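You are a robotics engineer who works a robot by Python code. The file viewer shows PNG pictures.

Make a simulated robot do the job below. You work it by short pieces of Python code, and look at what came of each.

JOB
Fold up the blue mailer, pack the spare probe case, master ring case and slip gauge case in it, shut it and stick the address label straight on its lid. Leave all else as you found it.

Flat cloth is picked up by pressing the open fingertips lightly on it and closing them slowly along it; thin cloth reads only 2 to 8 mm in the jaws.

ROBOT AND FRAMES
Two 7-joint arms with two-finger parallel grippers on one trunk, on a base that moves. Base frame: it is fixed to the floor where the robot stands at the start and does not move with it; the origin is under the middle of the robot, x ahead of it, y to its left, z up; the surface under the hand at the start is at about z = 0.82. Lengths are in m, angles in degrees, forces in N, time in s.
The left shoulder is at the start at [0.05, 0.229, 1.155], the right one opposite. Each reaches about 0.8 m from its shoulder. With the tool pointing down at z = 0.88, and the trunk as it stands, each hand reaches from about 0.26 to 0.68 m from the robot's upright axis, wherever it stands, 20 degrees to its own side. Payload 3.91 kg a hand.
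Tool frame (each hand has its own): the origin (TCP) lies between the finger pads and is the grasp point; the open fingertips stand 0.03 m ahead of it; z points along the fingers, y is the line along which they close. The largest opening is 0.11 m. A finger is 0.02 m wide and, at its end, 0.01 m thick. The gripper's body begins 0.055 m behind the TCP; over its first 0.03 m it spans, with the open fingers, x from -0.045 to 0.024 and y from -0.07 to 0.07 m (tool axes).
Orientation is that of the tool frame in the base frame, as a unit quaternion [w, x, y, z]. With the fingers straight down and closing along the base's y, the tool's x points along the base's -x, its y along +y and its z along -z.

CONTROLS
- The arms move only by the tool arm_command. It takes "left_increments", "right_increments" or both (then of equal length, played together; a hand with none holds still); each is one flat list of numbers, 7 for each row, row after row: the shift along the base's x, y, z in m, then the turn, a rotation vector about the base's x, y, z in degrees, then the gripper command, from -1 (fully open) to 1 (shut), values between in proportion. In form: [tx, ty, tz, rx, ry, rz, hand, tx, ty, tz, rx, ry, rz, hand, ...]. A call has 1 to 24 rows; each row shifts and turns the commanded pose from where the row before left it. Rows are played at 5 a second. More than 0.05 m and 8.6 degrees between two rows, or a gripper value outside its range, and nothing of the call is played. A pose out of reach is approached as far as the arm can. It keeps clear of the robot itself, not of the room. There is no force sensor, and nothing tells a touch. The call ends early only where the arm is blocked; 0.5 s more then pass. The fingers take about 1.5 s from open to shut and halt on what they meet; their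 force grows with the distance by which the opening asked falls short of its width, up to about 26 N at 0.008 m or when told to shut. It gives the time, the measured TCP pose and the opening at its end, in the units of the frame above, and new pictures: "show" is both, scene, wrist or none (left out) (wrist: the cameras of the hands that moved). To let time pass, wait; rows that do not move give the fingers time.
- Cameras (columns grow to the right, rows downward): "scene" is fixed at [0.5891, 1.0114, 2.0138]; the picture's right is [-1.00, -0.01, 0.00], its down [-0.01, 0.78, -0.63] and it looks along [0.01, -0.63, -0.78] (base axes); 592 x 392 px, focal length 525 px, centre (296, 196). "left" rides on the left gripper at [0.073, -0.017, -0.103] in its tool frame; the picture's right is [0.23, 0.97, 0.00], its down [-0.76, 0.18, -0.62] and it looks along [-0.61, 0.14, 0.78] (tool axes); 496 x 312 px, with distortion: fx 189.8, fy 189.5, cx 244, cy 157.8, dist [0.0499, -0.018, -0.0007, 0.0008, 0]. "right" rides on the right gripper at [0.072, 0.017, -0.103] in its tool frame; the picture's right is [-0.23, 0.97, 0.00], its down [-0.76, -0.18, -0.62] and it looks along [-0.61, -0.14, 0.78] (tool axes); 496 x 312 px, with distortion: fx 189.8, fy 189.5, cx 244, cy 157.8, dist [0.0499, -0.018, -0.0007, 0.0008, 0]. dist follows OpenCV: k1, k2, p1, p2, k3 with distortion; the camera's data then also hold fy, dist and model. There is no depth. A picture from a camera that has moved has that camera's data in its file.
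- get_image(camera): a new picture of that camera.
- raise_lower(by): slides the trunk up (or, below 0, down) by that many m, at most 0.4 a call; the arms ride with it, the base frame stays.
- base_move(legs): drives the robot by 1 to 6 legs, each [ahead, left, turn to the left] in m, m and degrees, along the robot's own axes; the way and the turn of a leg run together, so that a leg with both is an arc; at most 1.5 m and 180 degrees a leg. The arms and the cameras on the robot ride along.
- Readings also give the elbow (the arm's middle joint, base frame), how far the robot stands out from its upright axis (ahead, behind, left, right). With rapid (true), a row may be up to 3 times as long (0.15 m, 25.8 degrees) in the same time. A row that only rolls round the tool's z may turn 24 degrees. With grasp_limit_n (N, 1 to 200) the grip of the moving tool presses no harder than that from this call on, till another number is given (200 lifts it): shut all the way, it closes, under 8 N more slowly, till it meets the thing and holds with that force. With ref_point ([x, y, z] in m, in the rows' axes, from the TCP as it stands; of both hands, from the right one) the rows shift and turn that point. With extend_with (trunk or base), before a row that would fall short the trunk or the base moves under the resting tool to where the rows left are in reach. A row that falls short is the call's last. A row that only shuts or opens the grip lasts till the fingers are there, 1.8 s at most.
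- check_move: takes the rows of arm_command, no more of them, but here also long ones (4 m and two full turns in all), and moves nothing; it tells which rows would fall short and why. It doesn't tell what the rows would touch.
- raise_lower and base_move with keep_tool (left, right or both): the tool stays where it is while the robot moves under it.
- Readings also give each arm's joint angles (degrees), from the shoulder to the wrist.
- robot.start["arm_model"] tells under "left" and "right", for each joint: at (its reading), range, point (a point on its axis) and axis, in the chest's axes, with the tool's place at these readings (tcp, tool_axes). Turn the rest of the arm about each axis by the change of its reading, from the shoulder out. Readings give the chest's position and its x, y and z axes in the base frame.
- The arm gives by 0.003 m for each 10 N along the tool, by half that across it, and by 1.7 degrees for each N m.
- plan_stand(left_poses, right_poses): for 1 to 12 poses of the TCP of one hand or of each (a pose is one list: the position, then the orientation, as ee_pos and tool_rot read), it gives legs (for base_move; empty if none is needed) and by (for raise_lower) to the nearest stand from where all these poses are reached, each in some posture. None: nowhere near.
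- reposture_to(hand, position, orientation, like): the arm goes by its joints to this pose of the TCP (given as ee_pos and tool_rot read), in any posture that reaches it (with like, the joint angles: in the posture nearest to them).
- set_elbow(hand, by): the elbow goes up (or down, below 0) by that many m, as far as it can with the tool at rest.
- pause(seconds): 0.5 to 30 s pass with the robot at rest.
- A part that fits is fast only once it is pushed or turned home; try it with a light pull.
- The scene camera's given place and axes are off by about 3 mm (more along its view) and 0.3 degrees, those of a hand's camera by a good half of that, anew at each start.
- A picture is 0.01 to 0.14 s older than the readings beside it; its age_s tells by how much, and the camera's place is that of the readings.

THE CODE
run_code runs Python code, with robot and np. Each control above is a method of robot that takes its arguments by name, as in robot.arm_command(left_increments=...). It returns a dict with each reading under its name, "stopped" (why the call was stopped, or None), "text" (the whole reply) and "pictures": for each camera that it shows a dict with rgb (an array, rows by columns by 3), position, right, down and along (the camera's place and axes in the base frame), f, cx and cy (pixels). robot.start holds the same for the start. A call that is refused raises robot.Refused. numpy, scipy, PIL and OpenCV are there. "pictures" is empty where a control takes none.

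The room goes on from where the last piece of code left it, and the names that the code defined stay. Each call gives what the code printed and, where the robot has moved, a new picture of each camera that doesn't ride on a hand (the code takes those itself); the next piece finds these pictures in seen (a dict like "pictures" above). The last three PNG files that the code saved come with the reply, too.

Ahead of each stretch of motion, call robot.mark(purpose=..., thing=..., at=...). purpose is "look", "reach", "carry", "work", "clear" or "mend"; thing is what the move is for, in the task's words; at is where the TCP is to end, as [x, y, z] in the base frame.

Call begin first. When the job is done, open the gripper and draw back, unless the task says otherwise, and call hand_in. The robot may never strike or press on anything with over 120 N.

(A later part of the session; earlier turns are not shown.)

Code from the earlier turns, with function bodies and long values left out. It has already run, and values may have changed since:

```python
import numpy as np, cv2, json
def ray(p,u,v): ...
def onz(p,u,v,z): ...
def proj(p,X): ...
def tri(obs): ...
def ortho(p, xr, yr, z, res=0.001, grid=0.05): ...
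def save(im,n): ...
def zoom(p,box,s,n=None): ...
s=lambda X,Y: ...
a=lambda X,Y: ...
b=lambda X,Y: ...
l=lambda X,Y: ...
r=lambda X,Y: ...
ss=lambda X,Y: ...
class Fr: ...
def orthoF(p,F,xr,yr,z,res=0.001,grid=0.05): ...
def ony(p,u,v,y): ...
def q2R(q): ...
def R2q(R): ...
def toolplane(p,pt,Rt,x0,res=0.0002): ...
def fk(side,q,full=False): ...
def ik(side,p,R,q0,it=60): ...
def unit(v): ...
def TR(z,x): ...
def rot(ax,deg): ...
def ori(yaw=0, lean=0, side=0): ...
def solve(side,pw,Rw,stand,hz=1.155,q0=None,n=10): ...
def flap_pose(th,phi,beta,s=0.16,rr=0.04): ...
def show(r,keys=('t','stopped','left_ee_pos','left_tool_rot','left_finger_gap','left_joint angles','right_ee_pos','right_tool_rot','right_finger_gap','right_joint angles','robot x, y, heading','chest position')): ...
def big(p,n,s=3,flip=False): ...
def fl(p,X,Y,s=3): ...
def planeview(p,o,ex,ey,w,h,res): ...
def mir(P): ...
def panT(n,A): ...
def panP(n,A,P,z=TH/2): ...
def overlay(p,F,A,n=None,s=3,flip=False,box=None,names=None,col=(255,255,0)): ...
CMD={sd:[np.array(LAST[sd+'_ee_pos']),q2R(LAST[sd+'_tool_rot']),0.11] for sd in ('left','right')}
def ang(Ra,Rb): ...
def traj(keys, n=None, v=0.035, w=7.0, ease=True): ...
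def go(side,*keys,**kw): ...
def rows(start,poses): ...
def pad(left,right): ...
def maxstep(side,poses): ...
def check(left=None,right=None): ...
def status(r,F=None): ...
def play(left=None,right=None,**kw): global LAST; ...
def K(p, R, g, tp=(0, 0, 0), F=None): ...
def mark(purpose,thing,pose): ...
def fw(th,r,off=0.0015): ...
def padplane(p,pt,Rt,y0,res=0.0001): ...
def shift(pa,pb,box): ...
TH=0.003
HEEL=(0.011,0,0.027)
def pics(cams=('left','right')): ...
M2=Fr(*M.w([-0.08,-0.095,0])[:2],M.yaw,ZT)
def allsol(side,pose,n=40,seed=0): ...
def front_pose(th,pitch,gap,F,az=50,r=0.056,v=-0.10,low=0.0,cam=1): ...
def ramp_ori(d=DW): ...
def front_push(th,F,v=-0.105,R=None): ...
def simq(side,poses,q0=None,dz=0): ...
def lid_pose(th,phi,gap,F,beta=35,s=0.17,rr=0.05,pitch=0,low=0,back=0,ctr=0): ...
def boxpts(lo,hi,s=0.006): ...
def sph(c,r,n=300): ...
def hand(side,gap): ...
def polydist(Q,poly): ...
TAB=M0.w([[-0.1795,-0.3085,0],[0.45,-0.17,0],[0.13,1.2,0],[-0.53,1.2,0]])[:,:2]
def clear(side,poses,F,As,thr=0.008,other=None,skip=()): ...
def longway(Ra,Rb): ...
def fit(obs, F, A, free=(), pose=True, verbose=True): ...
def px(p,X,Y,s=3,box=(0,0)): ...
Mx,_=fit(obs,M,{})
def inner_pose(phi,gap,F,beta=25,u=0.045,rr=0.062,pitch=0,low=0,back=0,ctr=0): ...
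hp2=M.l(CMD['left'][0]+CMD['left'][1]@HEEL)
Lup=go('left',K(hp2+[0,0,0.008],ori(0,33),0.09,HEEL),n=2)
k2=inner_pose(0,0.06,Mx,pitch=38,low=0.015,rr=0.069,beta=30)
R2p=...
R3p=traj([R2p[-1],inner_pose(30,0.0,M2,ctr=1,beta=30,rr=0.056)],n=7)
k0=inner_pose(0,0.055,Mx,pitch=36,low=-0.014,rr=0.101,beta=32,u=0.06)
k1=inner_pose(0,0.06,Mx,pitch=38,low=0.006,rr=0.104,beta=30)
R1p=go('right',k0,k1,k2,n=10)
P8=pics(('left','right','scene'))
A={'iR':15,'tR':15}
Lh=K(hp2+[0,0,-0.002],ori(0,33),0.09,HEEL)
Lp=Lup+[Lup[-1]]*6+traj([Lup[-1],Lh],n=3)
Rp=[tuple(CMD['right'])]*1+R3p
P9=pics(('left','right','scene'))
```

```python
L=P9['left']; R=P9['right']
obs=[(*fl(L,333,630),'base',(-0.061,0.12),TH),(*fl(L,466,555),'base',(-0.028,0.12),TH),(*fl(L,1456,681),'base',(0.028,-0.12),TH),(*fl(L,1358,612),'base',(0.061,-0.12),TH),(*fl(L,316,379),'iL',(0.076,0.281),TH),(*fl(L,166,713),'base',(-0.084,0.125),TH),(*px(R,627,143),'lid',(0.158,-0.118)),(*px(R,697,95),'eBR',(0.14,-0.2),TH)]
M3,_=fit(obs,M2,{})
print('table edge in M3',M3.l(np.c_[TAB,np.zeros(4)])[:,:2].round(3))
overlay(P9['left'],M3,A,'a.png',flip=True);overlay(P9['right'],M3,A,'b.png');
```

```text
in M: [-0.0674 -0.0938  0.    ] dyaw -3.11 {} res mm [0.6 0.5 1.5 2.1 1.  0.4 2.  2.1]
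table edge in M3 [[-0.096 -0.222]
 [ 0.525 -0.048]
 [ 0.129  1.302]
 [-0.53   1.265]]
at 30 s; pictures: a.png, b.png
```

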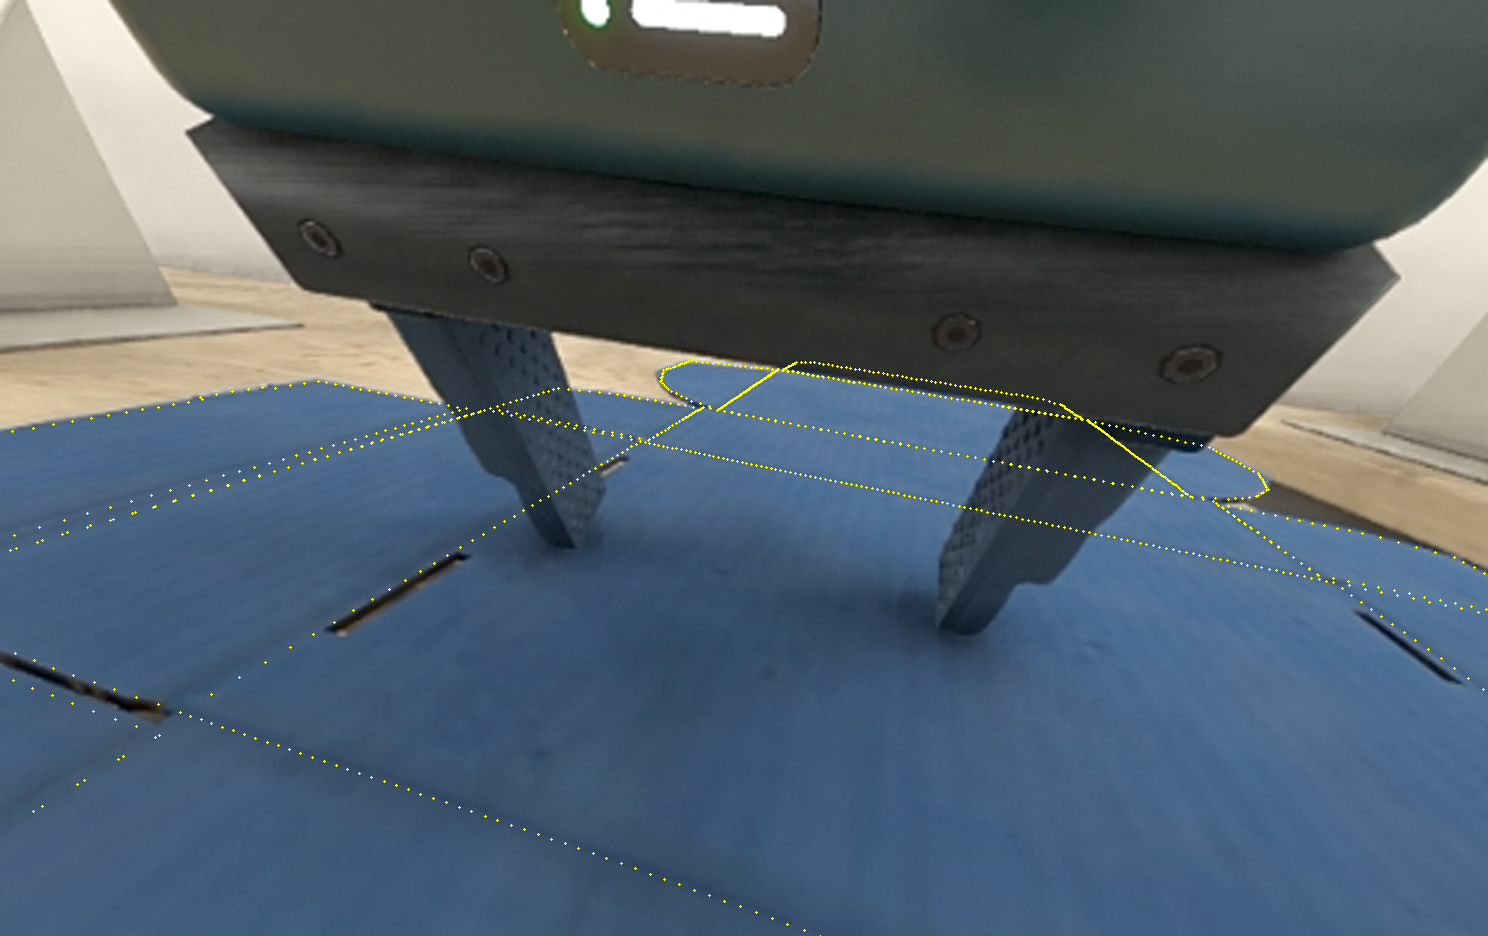

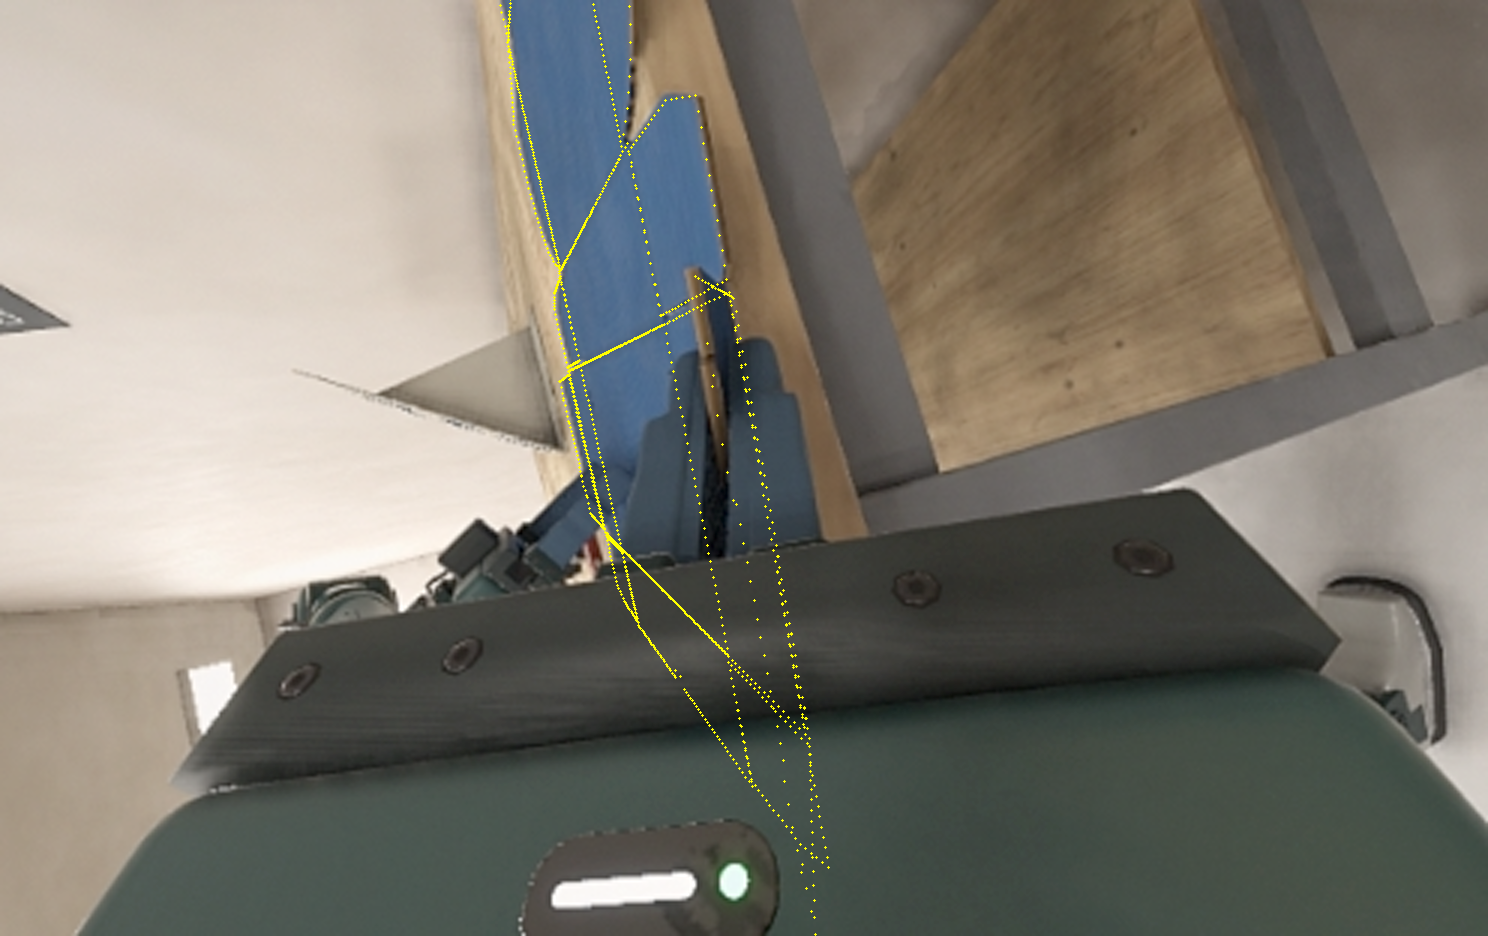

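```python
F=M3
o1=inner_pose(24,0.04,F,ctr=1,beta=30,rr=0.057,pitch=6,u=0.055)
o2=inner_pose(14,0.05,F,ctr=1,beta=32,rr=0.052,pitch=15,u=0.115)
o3=lid_pose(0,0,0.05,F,pitch=27,low=0.012,s=0.105,rr=0.108,beta=35)
o4=lid_pose(0,0,0.05,F,pitch=27,low=0.02,s=0.145,rr=0.075,beta=35)
o5=lid_pose(0,0,0.05,F,pitch=27,low=0.018,s=0.17,rr=0.046,beta=35)
Rp=go('right',o1,o2,o3,o4,o5,n=14)
Rc_=traj([o5,lid_pose(0,8,0.03,F,pitch=15,low=0.007,rr=0.043),lid_pose(0,18,0.0036,F,ctr=1,rr=0.042)],n=5,ease=False)
clear('right',Rp,F,{'iR':7,'tR':7},0.02,Lp[-1:])
ths=np.r_[2,np.arange(7,106,6.5),108,110]
lid=[lid_pose(t,np.interp(t,[0,100],[18,0]),0.0036,F,beta=np.interp(t,[0,100],[35,-8]),ctr=1,rr=0.042) for t in ths]
As=[{'back':t,'fR':np.interp(t,[0,100],[18,0]),'iR':7,'tR':7} for t in ths]
clear('right',lid,F,As,0.02,Lp[-1:],skip=('fR',)); clear('left',[Lp[-1]]*len(As),F,As,0.04,skip=('base','table','sL'))
check(None,Rp+Rc_); check(None,Rp+Rc_+lid);
```

```text
right ('f+', 'iR') rows 0 - 5 min (0, -1)
   right ('f-', 'iR') rows 0 - 1 min (0, 12)
   right ('body', 'table2') rows 3 - 9 min (5, 1)
   right ('body', 'iR') rows 5 - 9 min (6, 0)
   right ('wrist', 'iR') rows 9 - 9 min (9, 19)
   right ('f-', 'fR') rows 10 - 13 min (10, 14)
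   right ('f+', 'fR') rows 11 - 13 min (13, 7)
   right ('body', 'eBR') rows 11 - 12 min (11, 17)
   right ('f-', 'lid') rows 12 - 13 min (13, 17)
   right ('f-', 'table') rows 12 - 13 min (12, 18)
   right ('f+', 'table') rows 0 - 0 min (0, 17)
   right ('wrist', 'table2') rows 0 - 1 min (0, 17)
   left clear
19 rows {'right': (np.float64(0.0281), np.float64(1.86))}
every row is in reach
38 rows {'right': (np.float64(0.0281), np.float64(7.13))}
every row is in reach
at 30 s; pictures: scene
```

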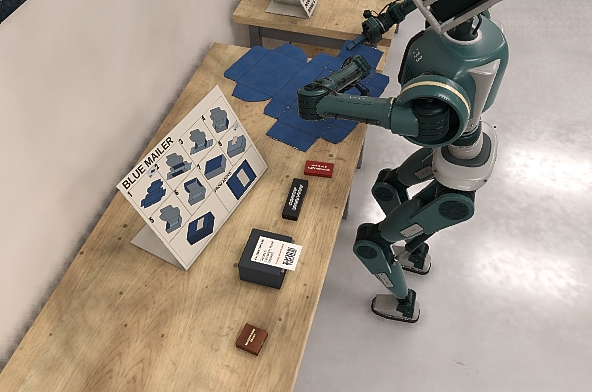

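```python
print(F.l(CMD['right'][0]),F.l(o5[0]))
Ra=CMD['right'][1]; Rb=o5[1]
Rp=go('right',(F.w([0.055,-0.262,0.04]),Ra,0.02),(F.w([0.115,-0.262,0.048]),Ra,0.03),(F.w([0.195,-0.235,0.065]),Rb,0.045),(F.w([0.236,-0.208,0.026]),Rb,0.05),o5,n=15)
clear('right',Rp,F,{'iR':10,'tR':10},0.02,Lp[-1:])
check(None,Rp+Rc_);
```

```text
[ 0.04062491 -0.26042543  0.03469615] [ 0.24511708 -0.15790868  0.00873781]
   right ('f+', 'iR') rows 0 - 3 min (0, -1)
   right ('f-', 'iR') rows 0 - 1 min (0, 10)
   right ('f+', 'fR') rows 10 - 14 min (14, 7)
   right ('body', 'table2') rows 10 - 11 min (11, 13)
   right ('f-', 'fR') rows 13 - 14 min (14, 16)
   right ('f-', 'lid') rows 14 - 14 min (14, 17)
   right ('f-', 'table') rows 14 - 14 min (14, 19)
20 rows {'right': (np.float64(0.0252), np.float64(2.2))}
every row is in reach
at 30 s; pictures: scene
```

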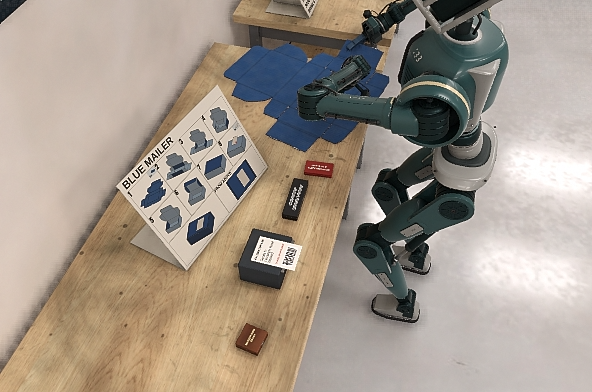

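```python
op=[(CMD['right'][0],CMD['right'][1],0.014)]
Rp=op+traj(op+[(F.w([0.06,-0.262,0.04]),Ra,0.02),(F.w([0.115,-0.262,0.048]),Ra,0.03),(F.w([0.195,-0.235,0.065]),Rb,0.045),(F.w([0.236,-0.208,0.027]),Rb,0.05),o5],n=14)
mark('reach','blue mailer lid flap',Rc_[-1])
play(None,Rp+Rc_)
P10=pics(('left','right','scene'))
A={'iR':5,'tR':5,'fR':18}
overlay(P10['left'],F,A,'a.png',flip=True);overlay(P10['right'],F,A,'b.png');overlay(P10['scene'],F,A,'c.png',s=6,box=(180,0,430,200));
```

```text
left M [-0.0813 -0.0398  0.0312] meas-cmd mm [0.6 0.2 2.9] fk-cmd [-0.1  1.6  4.7] rot [-0.1 -0.2  0.2] gap 0.0896 q [79.2, -1.7, -106.6, 99.1, 42.9, -81.2, 102.0]
right M [ 0.1695 -0.2701  0.018 ] meas-cmd mm [1.  0.5 0.5] fk-cmd [0.5 2.4 2.9] rot [ 0. -0.  0.] gap 0.0042 q [47.2, 51.4, -66.7, 51.8, -7.9, 42.0, -31.4]
t 34.8 chest [0.1526, -0.1437, 1.1531] stopped None
at 35 s; pictures: scene, a.png, b.png, c.png
```

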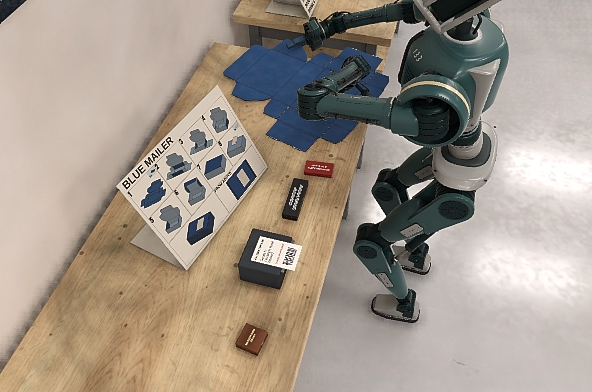

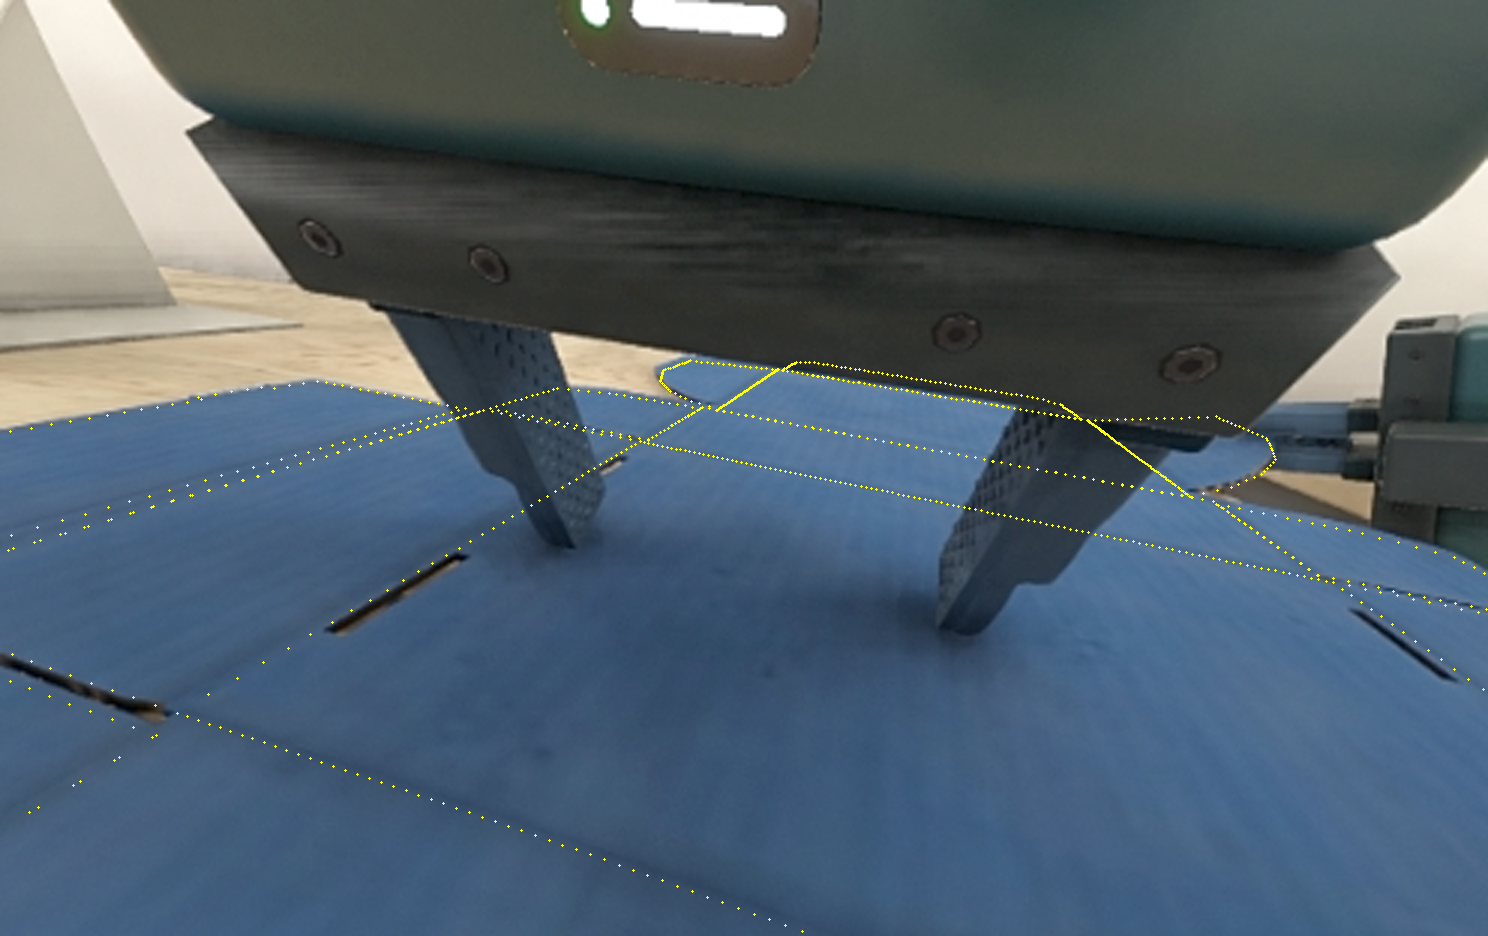

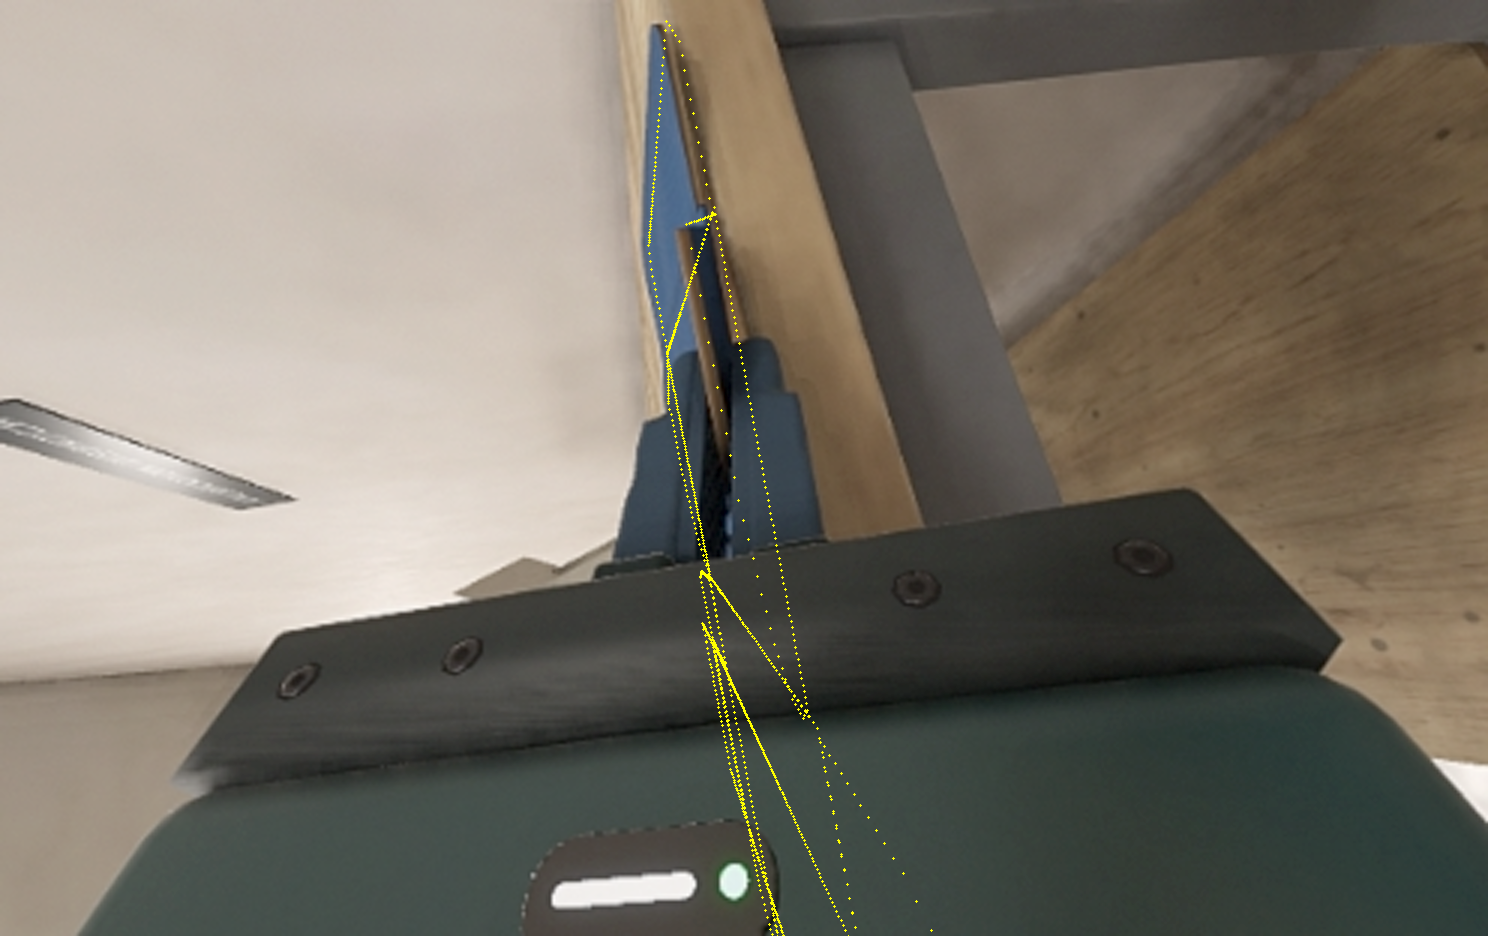

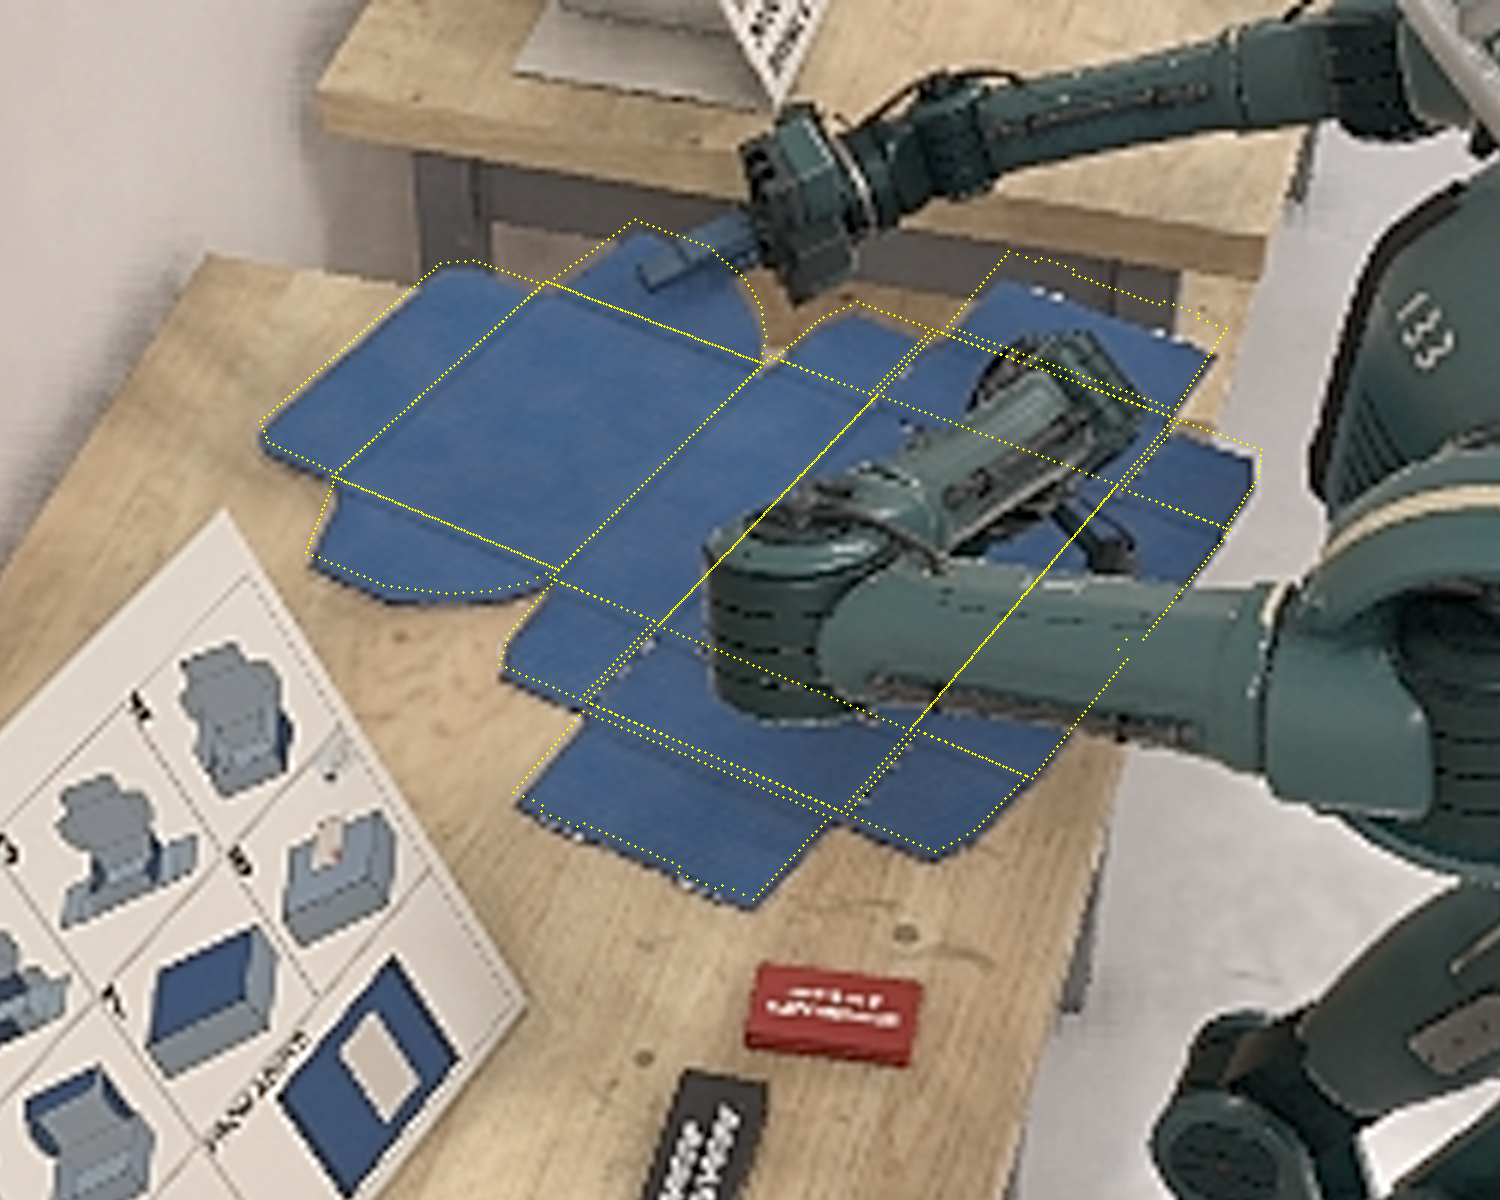

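```python
def LP(t,gap=0.0036,**k): return lid_pose(t,np.interp(t,[0,100],[18,0]),gap,F,beta=np.interp(t,[0,100],[35,-8]),ctr=1,rr=0.042,**k)
ths=np.r_[2,np.arange(7,106,6.5),109,112]
lid=[LP(t) for t in ths]
mark('work','blue mailer back wall',lid[-1])
play(None,lid)
P11=pics(('left','right','scene'))
A={'back':112}
overlay(P11['left'],F,A,'a.png',flip=True);overlay(P11['right'],F,A,'b.png');overlay(P11['scene'],F,A,'c.png',s=6,box=(180,0,430,200));
```

```text
left M [-0.0832 -0.0402  0.0311] meas-cmd mm [-1.3 -0.2  2.8] fk-cmd [-0.9  0.9  1.9] rot [ 0.  -0.1 -0.2] gap 0.0901 q [78.9, -1.7, -106.8, 99.0, 42.7, -80.8, 101.8]
right M [-0.059  -0.2623  0.162 ] meas-cmd mm [-0.1  0.5  1.3] fk-cmd [0.6 2.3 0.5] rot [ 0.3  0.  -0.6] gap 0.0042 q [17.8, 87.8, -43.4, 98.5, -1.4, 62.9, -136.5]
t 39.0 chest [0.1542, -0.1433, 1.1555] stopped None
at 39 s; pictures: scene, a.png, b.png, c.png
```

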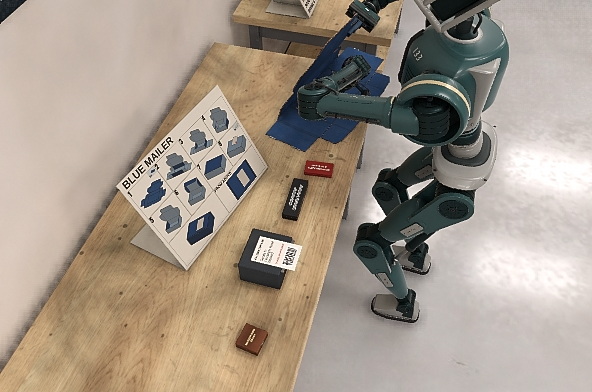

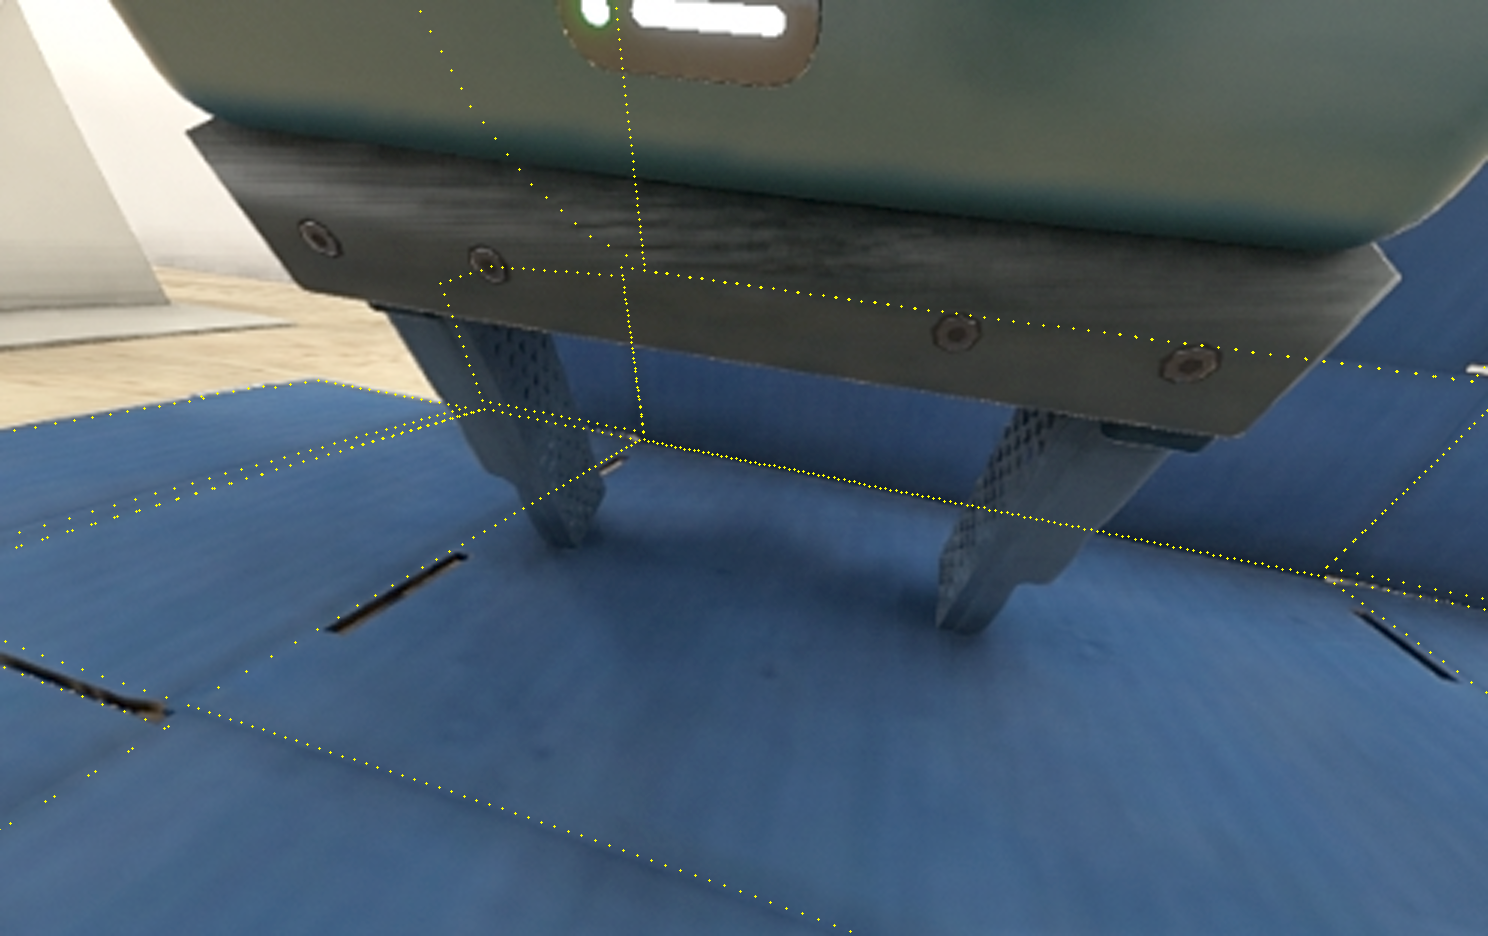

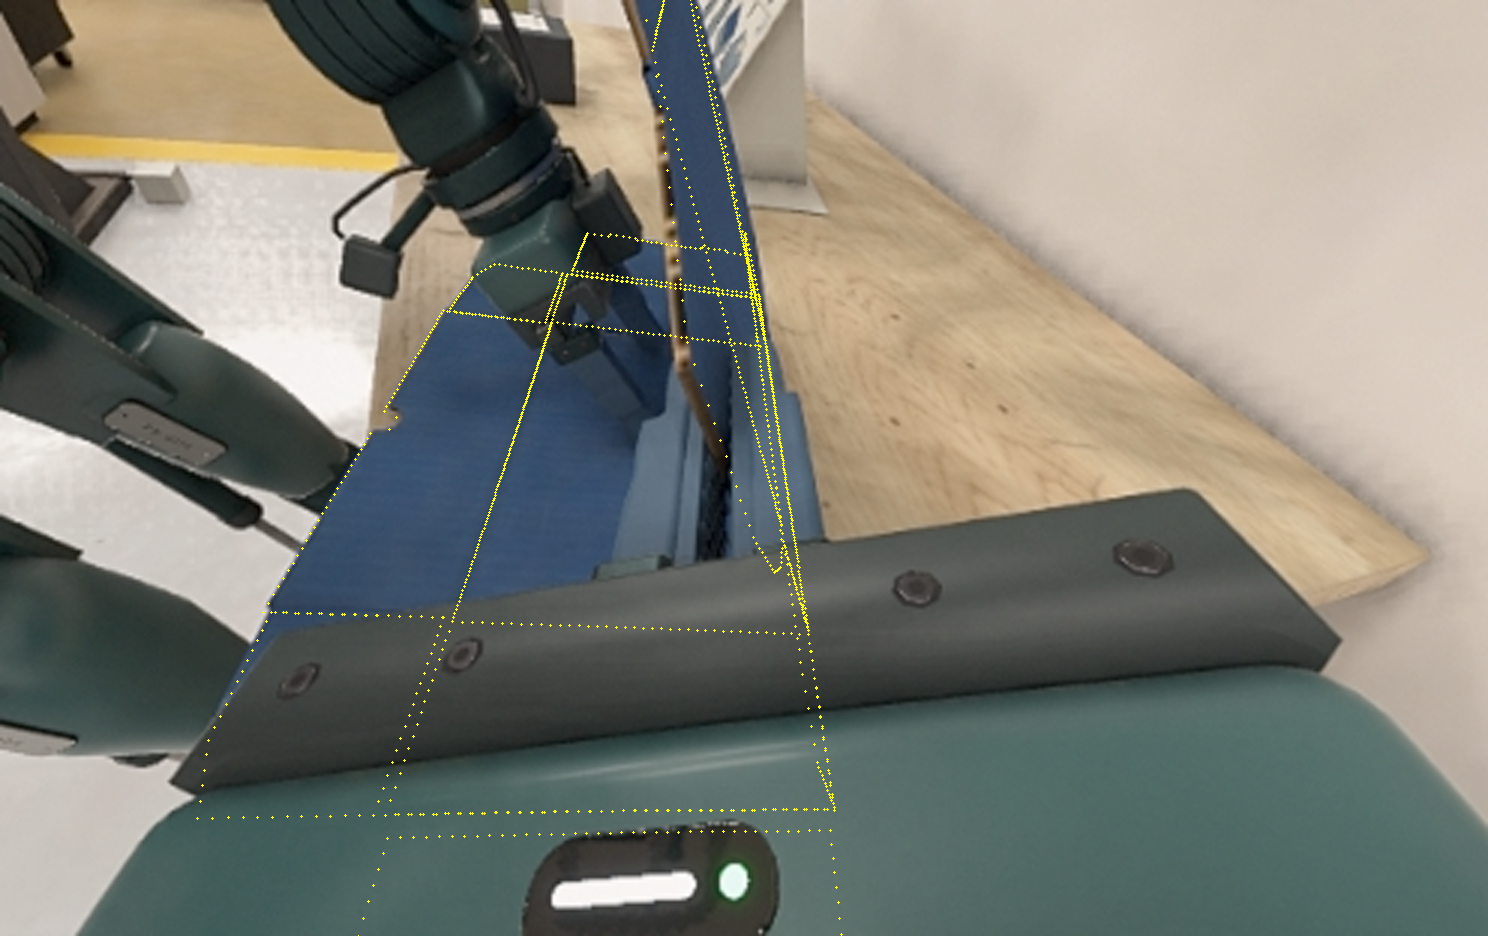

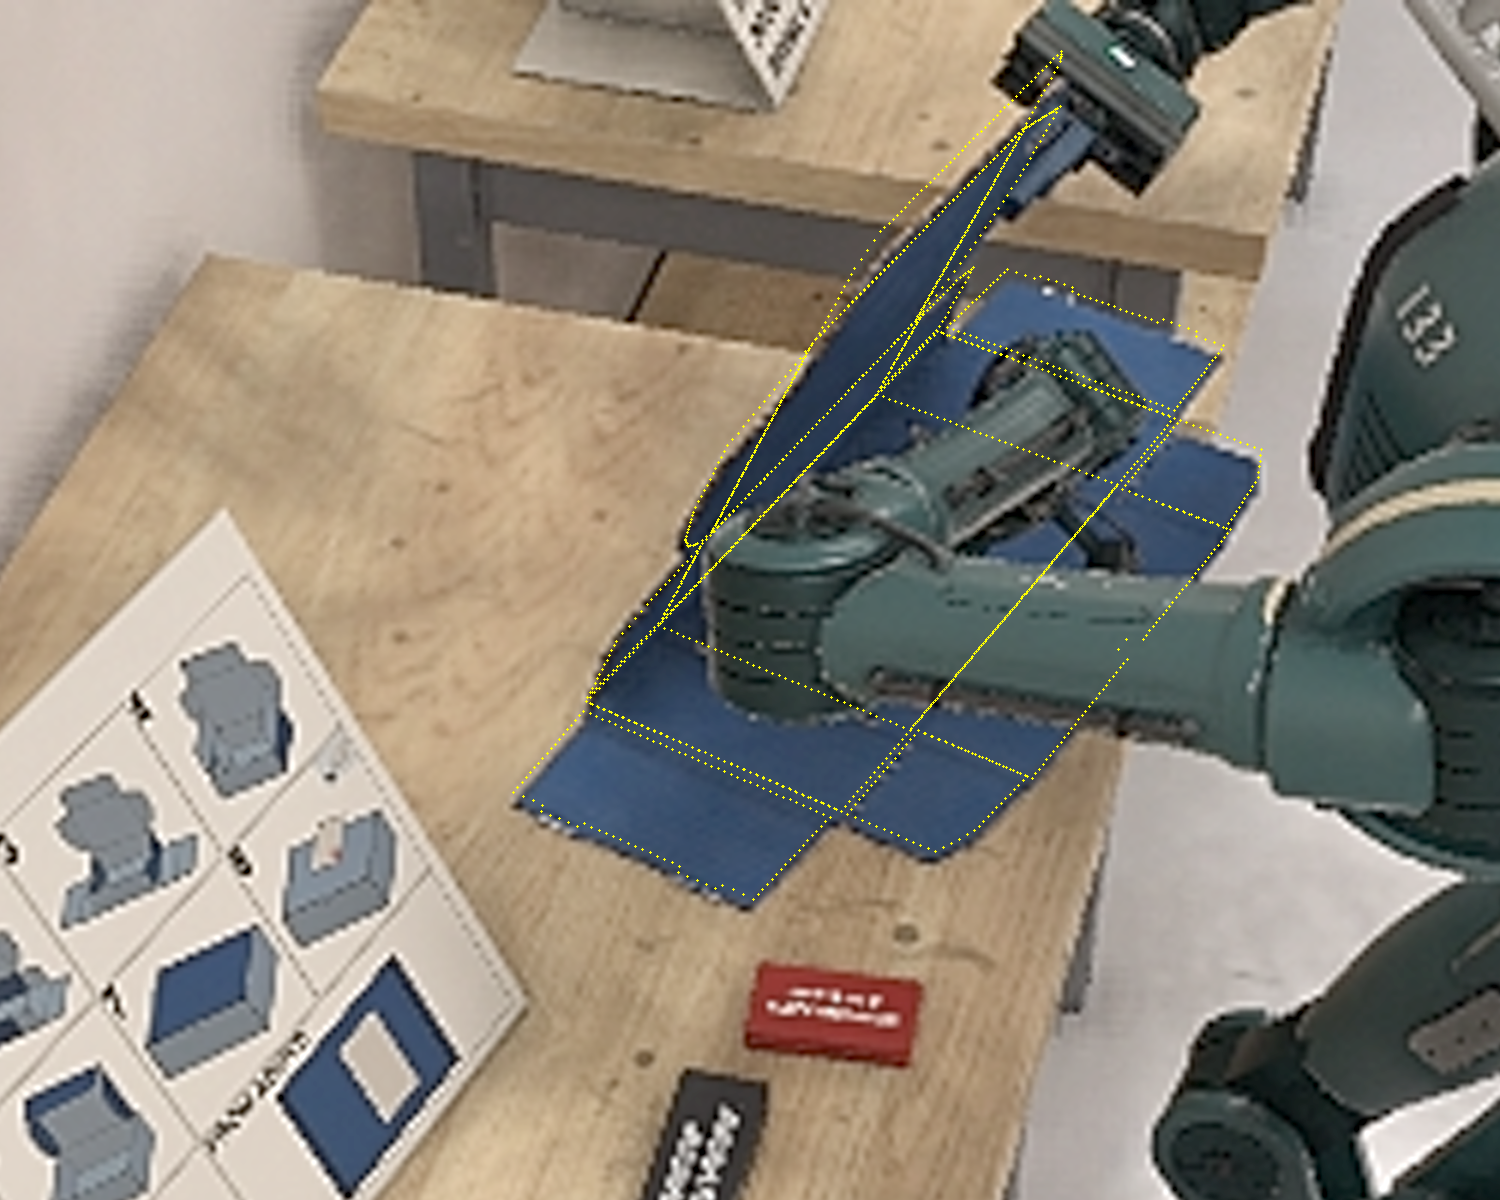

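```python
def LQ(t,gap,**k): return lid_pose(t,0,gap,F,beta=-8,ctr=1,rr=k.pop('rr',0.042),**k)
Rp=[LQ(t,g) for t,g in zip((110,105,99,93,89,88),(0.012,0.022,0.035,0.048,0.06,0.06))]
play(None,Rp)
P12=pics(('left','right','scene'))
A={'back':90}
overlay(P12['left'],F,A,'a.png',flip=True);overlay(P12['right'],F,A,'b.png');overlay(P12['scene'],F,A,'c.png',s=6,box=(180,0,430,200));
```

```text
left M [-0.0832 -0.0402  0.0311] meas-cmd mm [-1.3 -0.2  2.8] fk-cmd [-0.8  1.5  0.4] rot [-0.  -0.1 -0.1] gap 0.0901 q [78.8, -1.7, -107.0, 98.9, 42.5, -80.7, 101.9]
right M [ 0.0112 -0.2675  0.1727] meas-cmd mm [-0.1 -0.9 -0.4] fk-cmd [ 0.1  1.4 -1.9] rot [ 0.1 -0.1 -0.1] gap 0.0601 q [36.4, 72.0, -45.5, 79.9, -18.5, 74.1, -96.2]
t 40.7 chest [0.1537, -0.1441, 1.157] stopped None
at 41 s; pictures: scene, a.png, b.png, c.png
```

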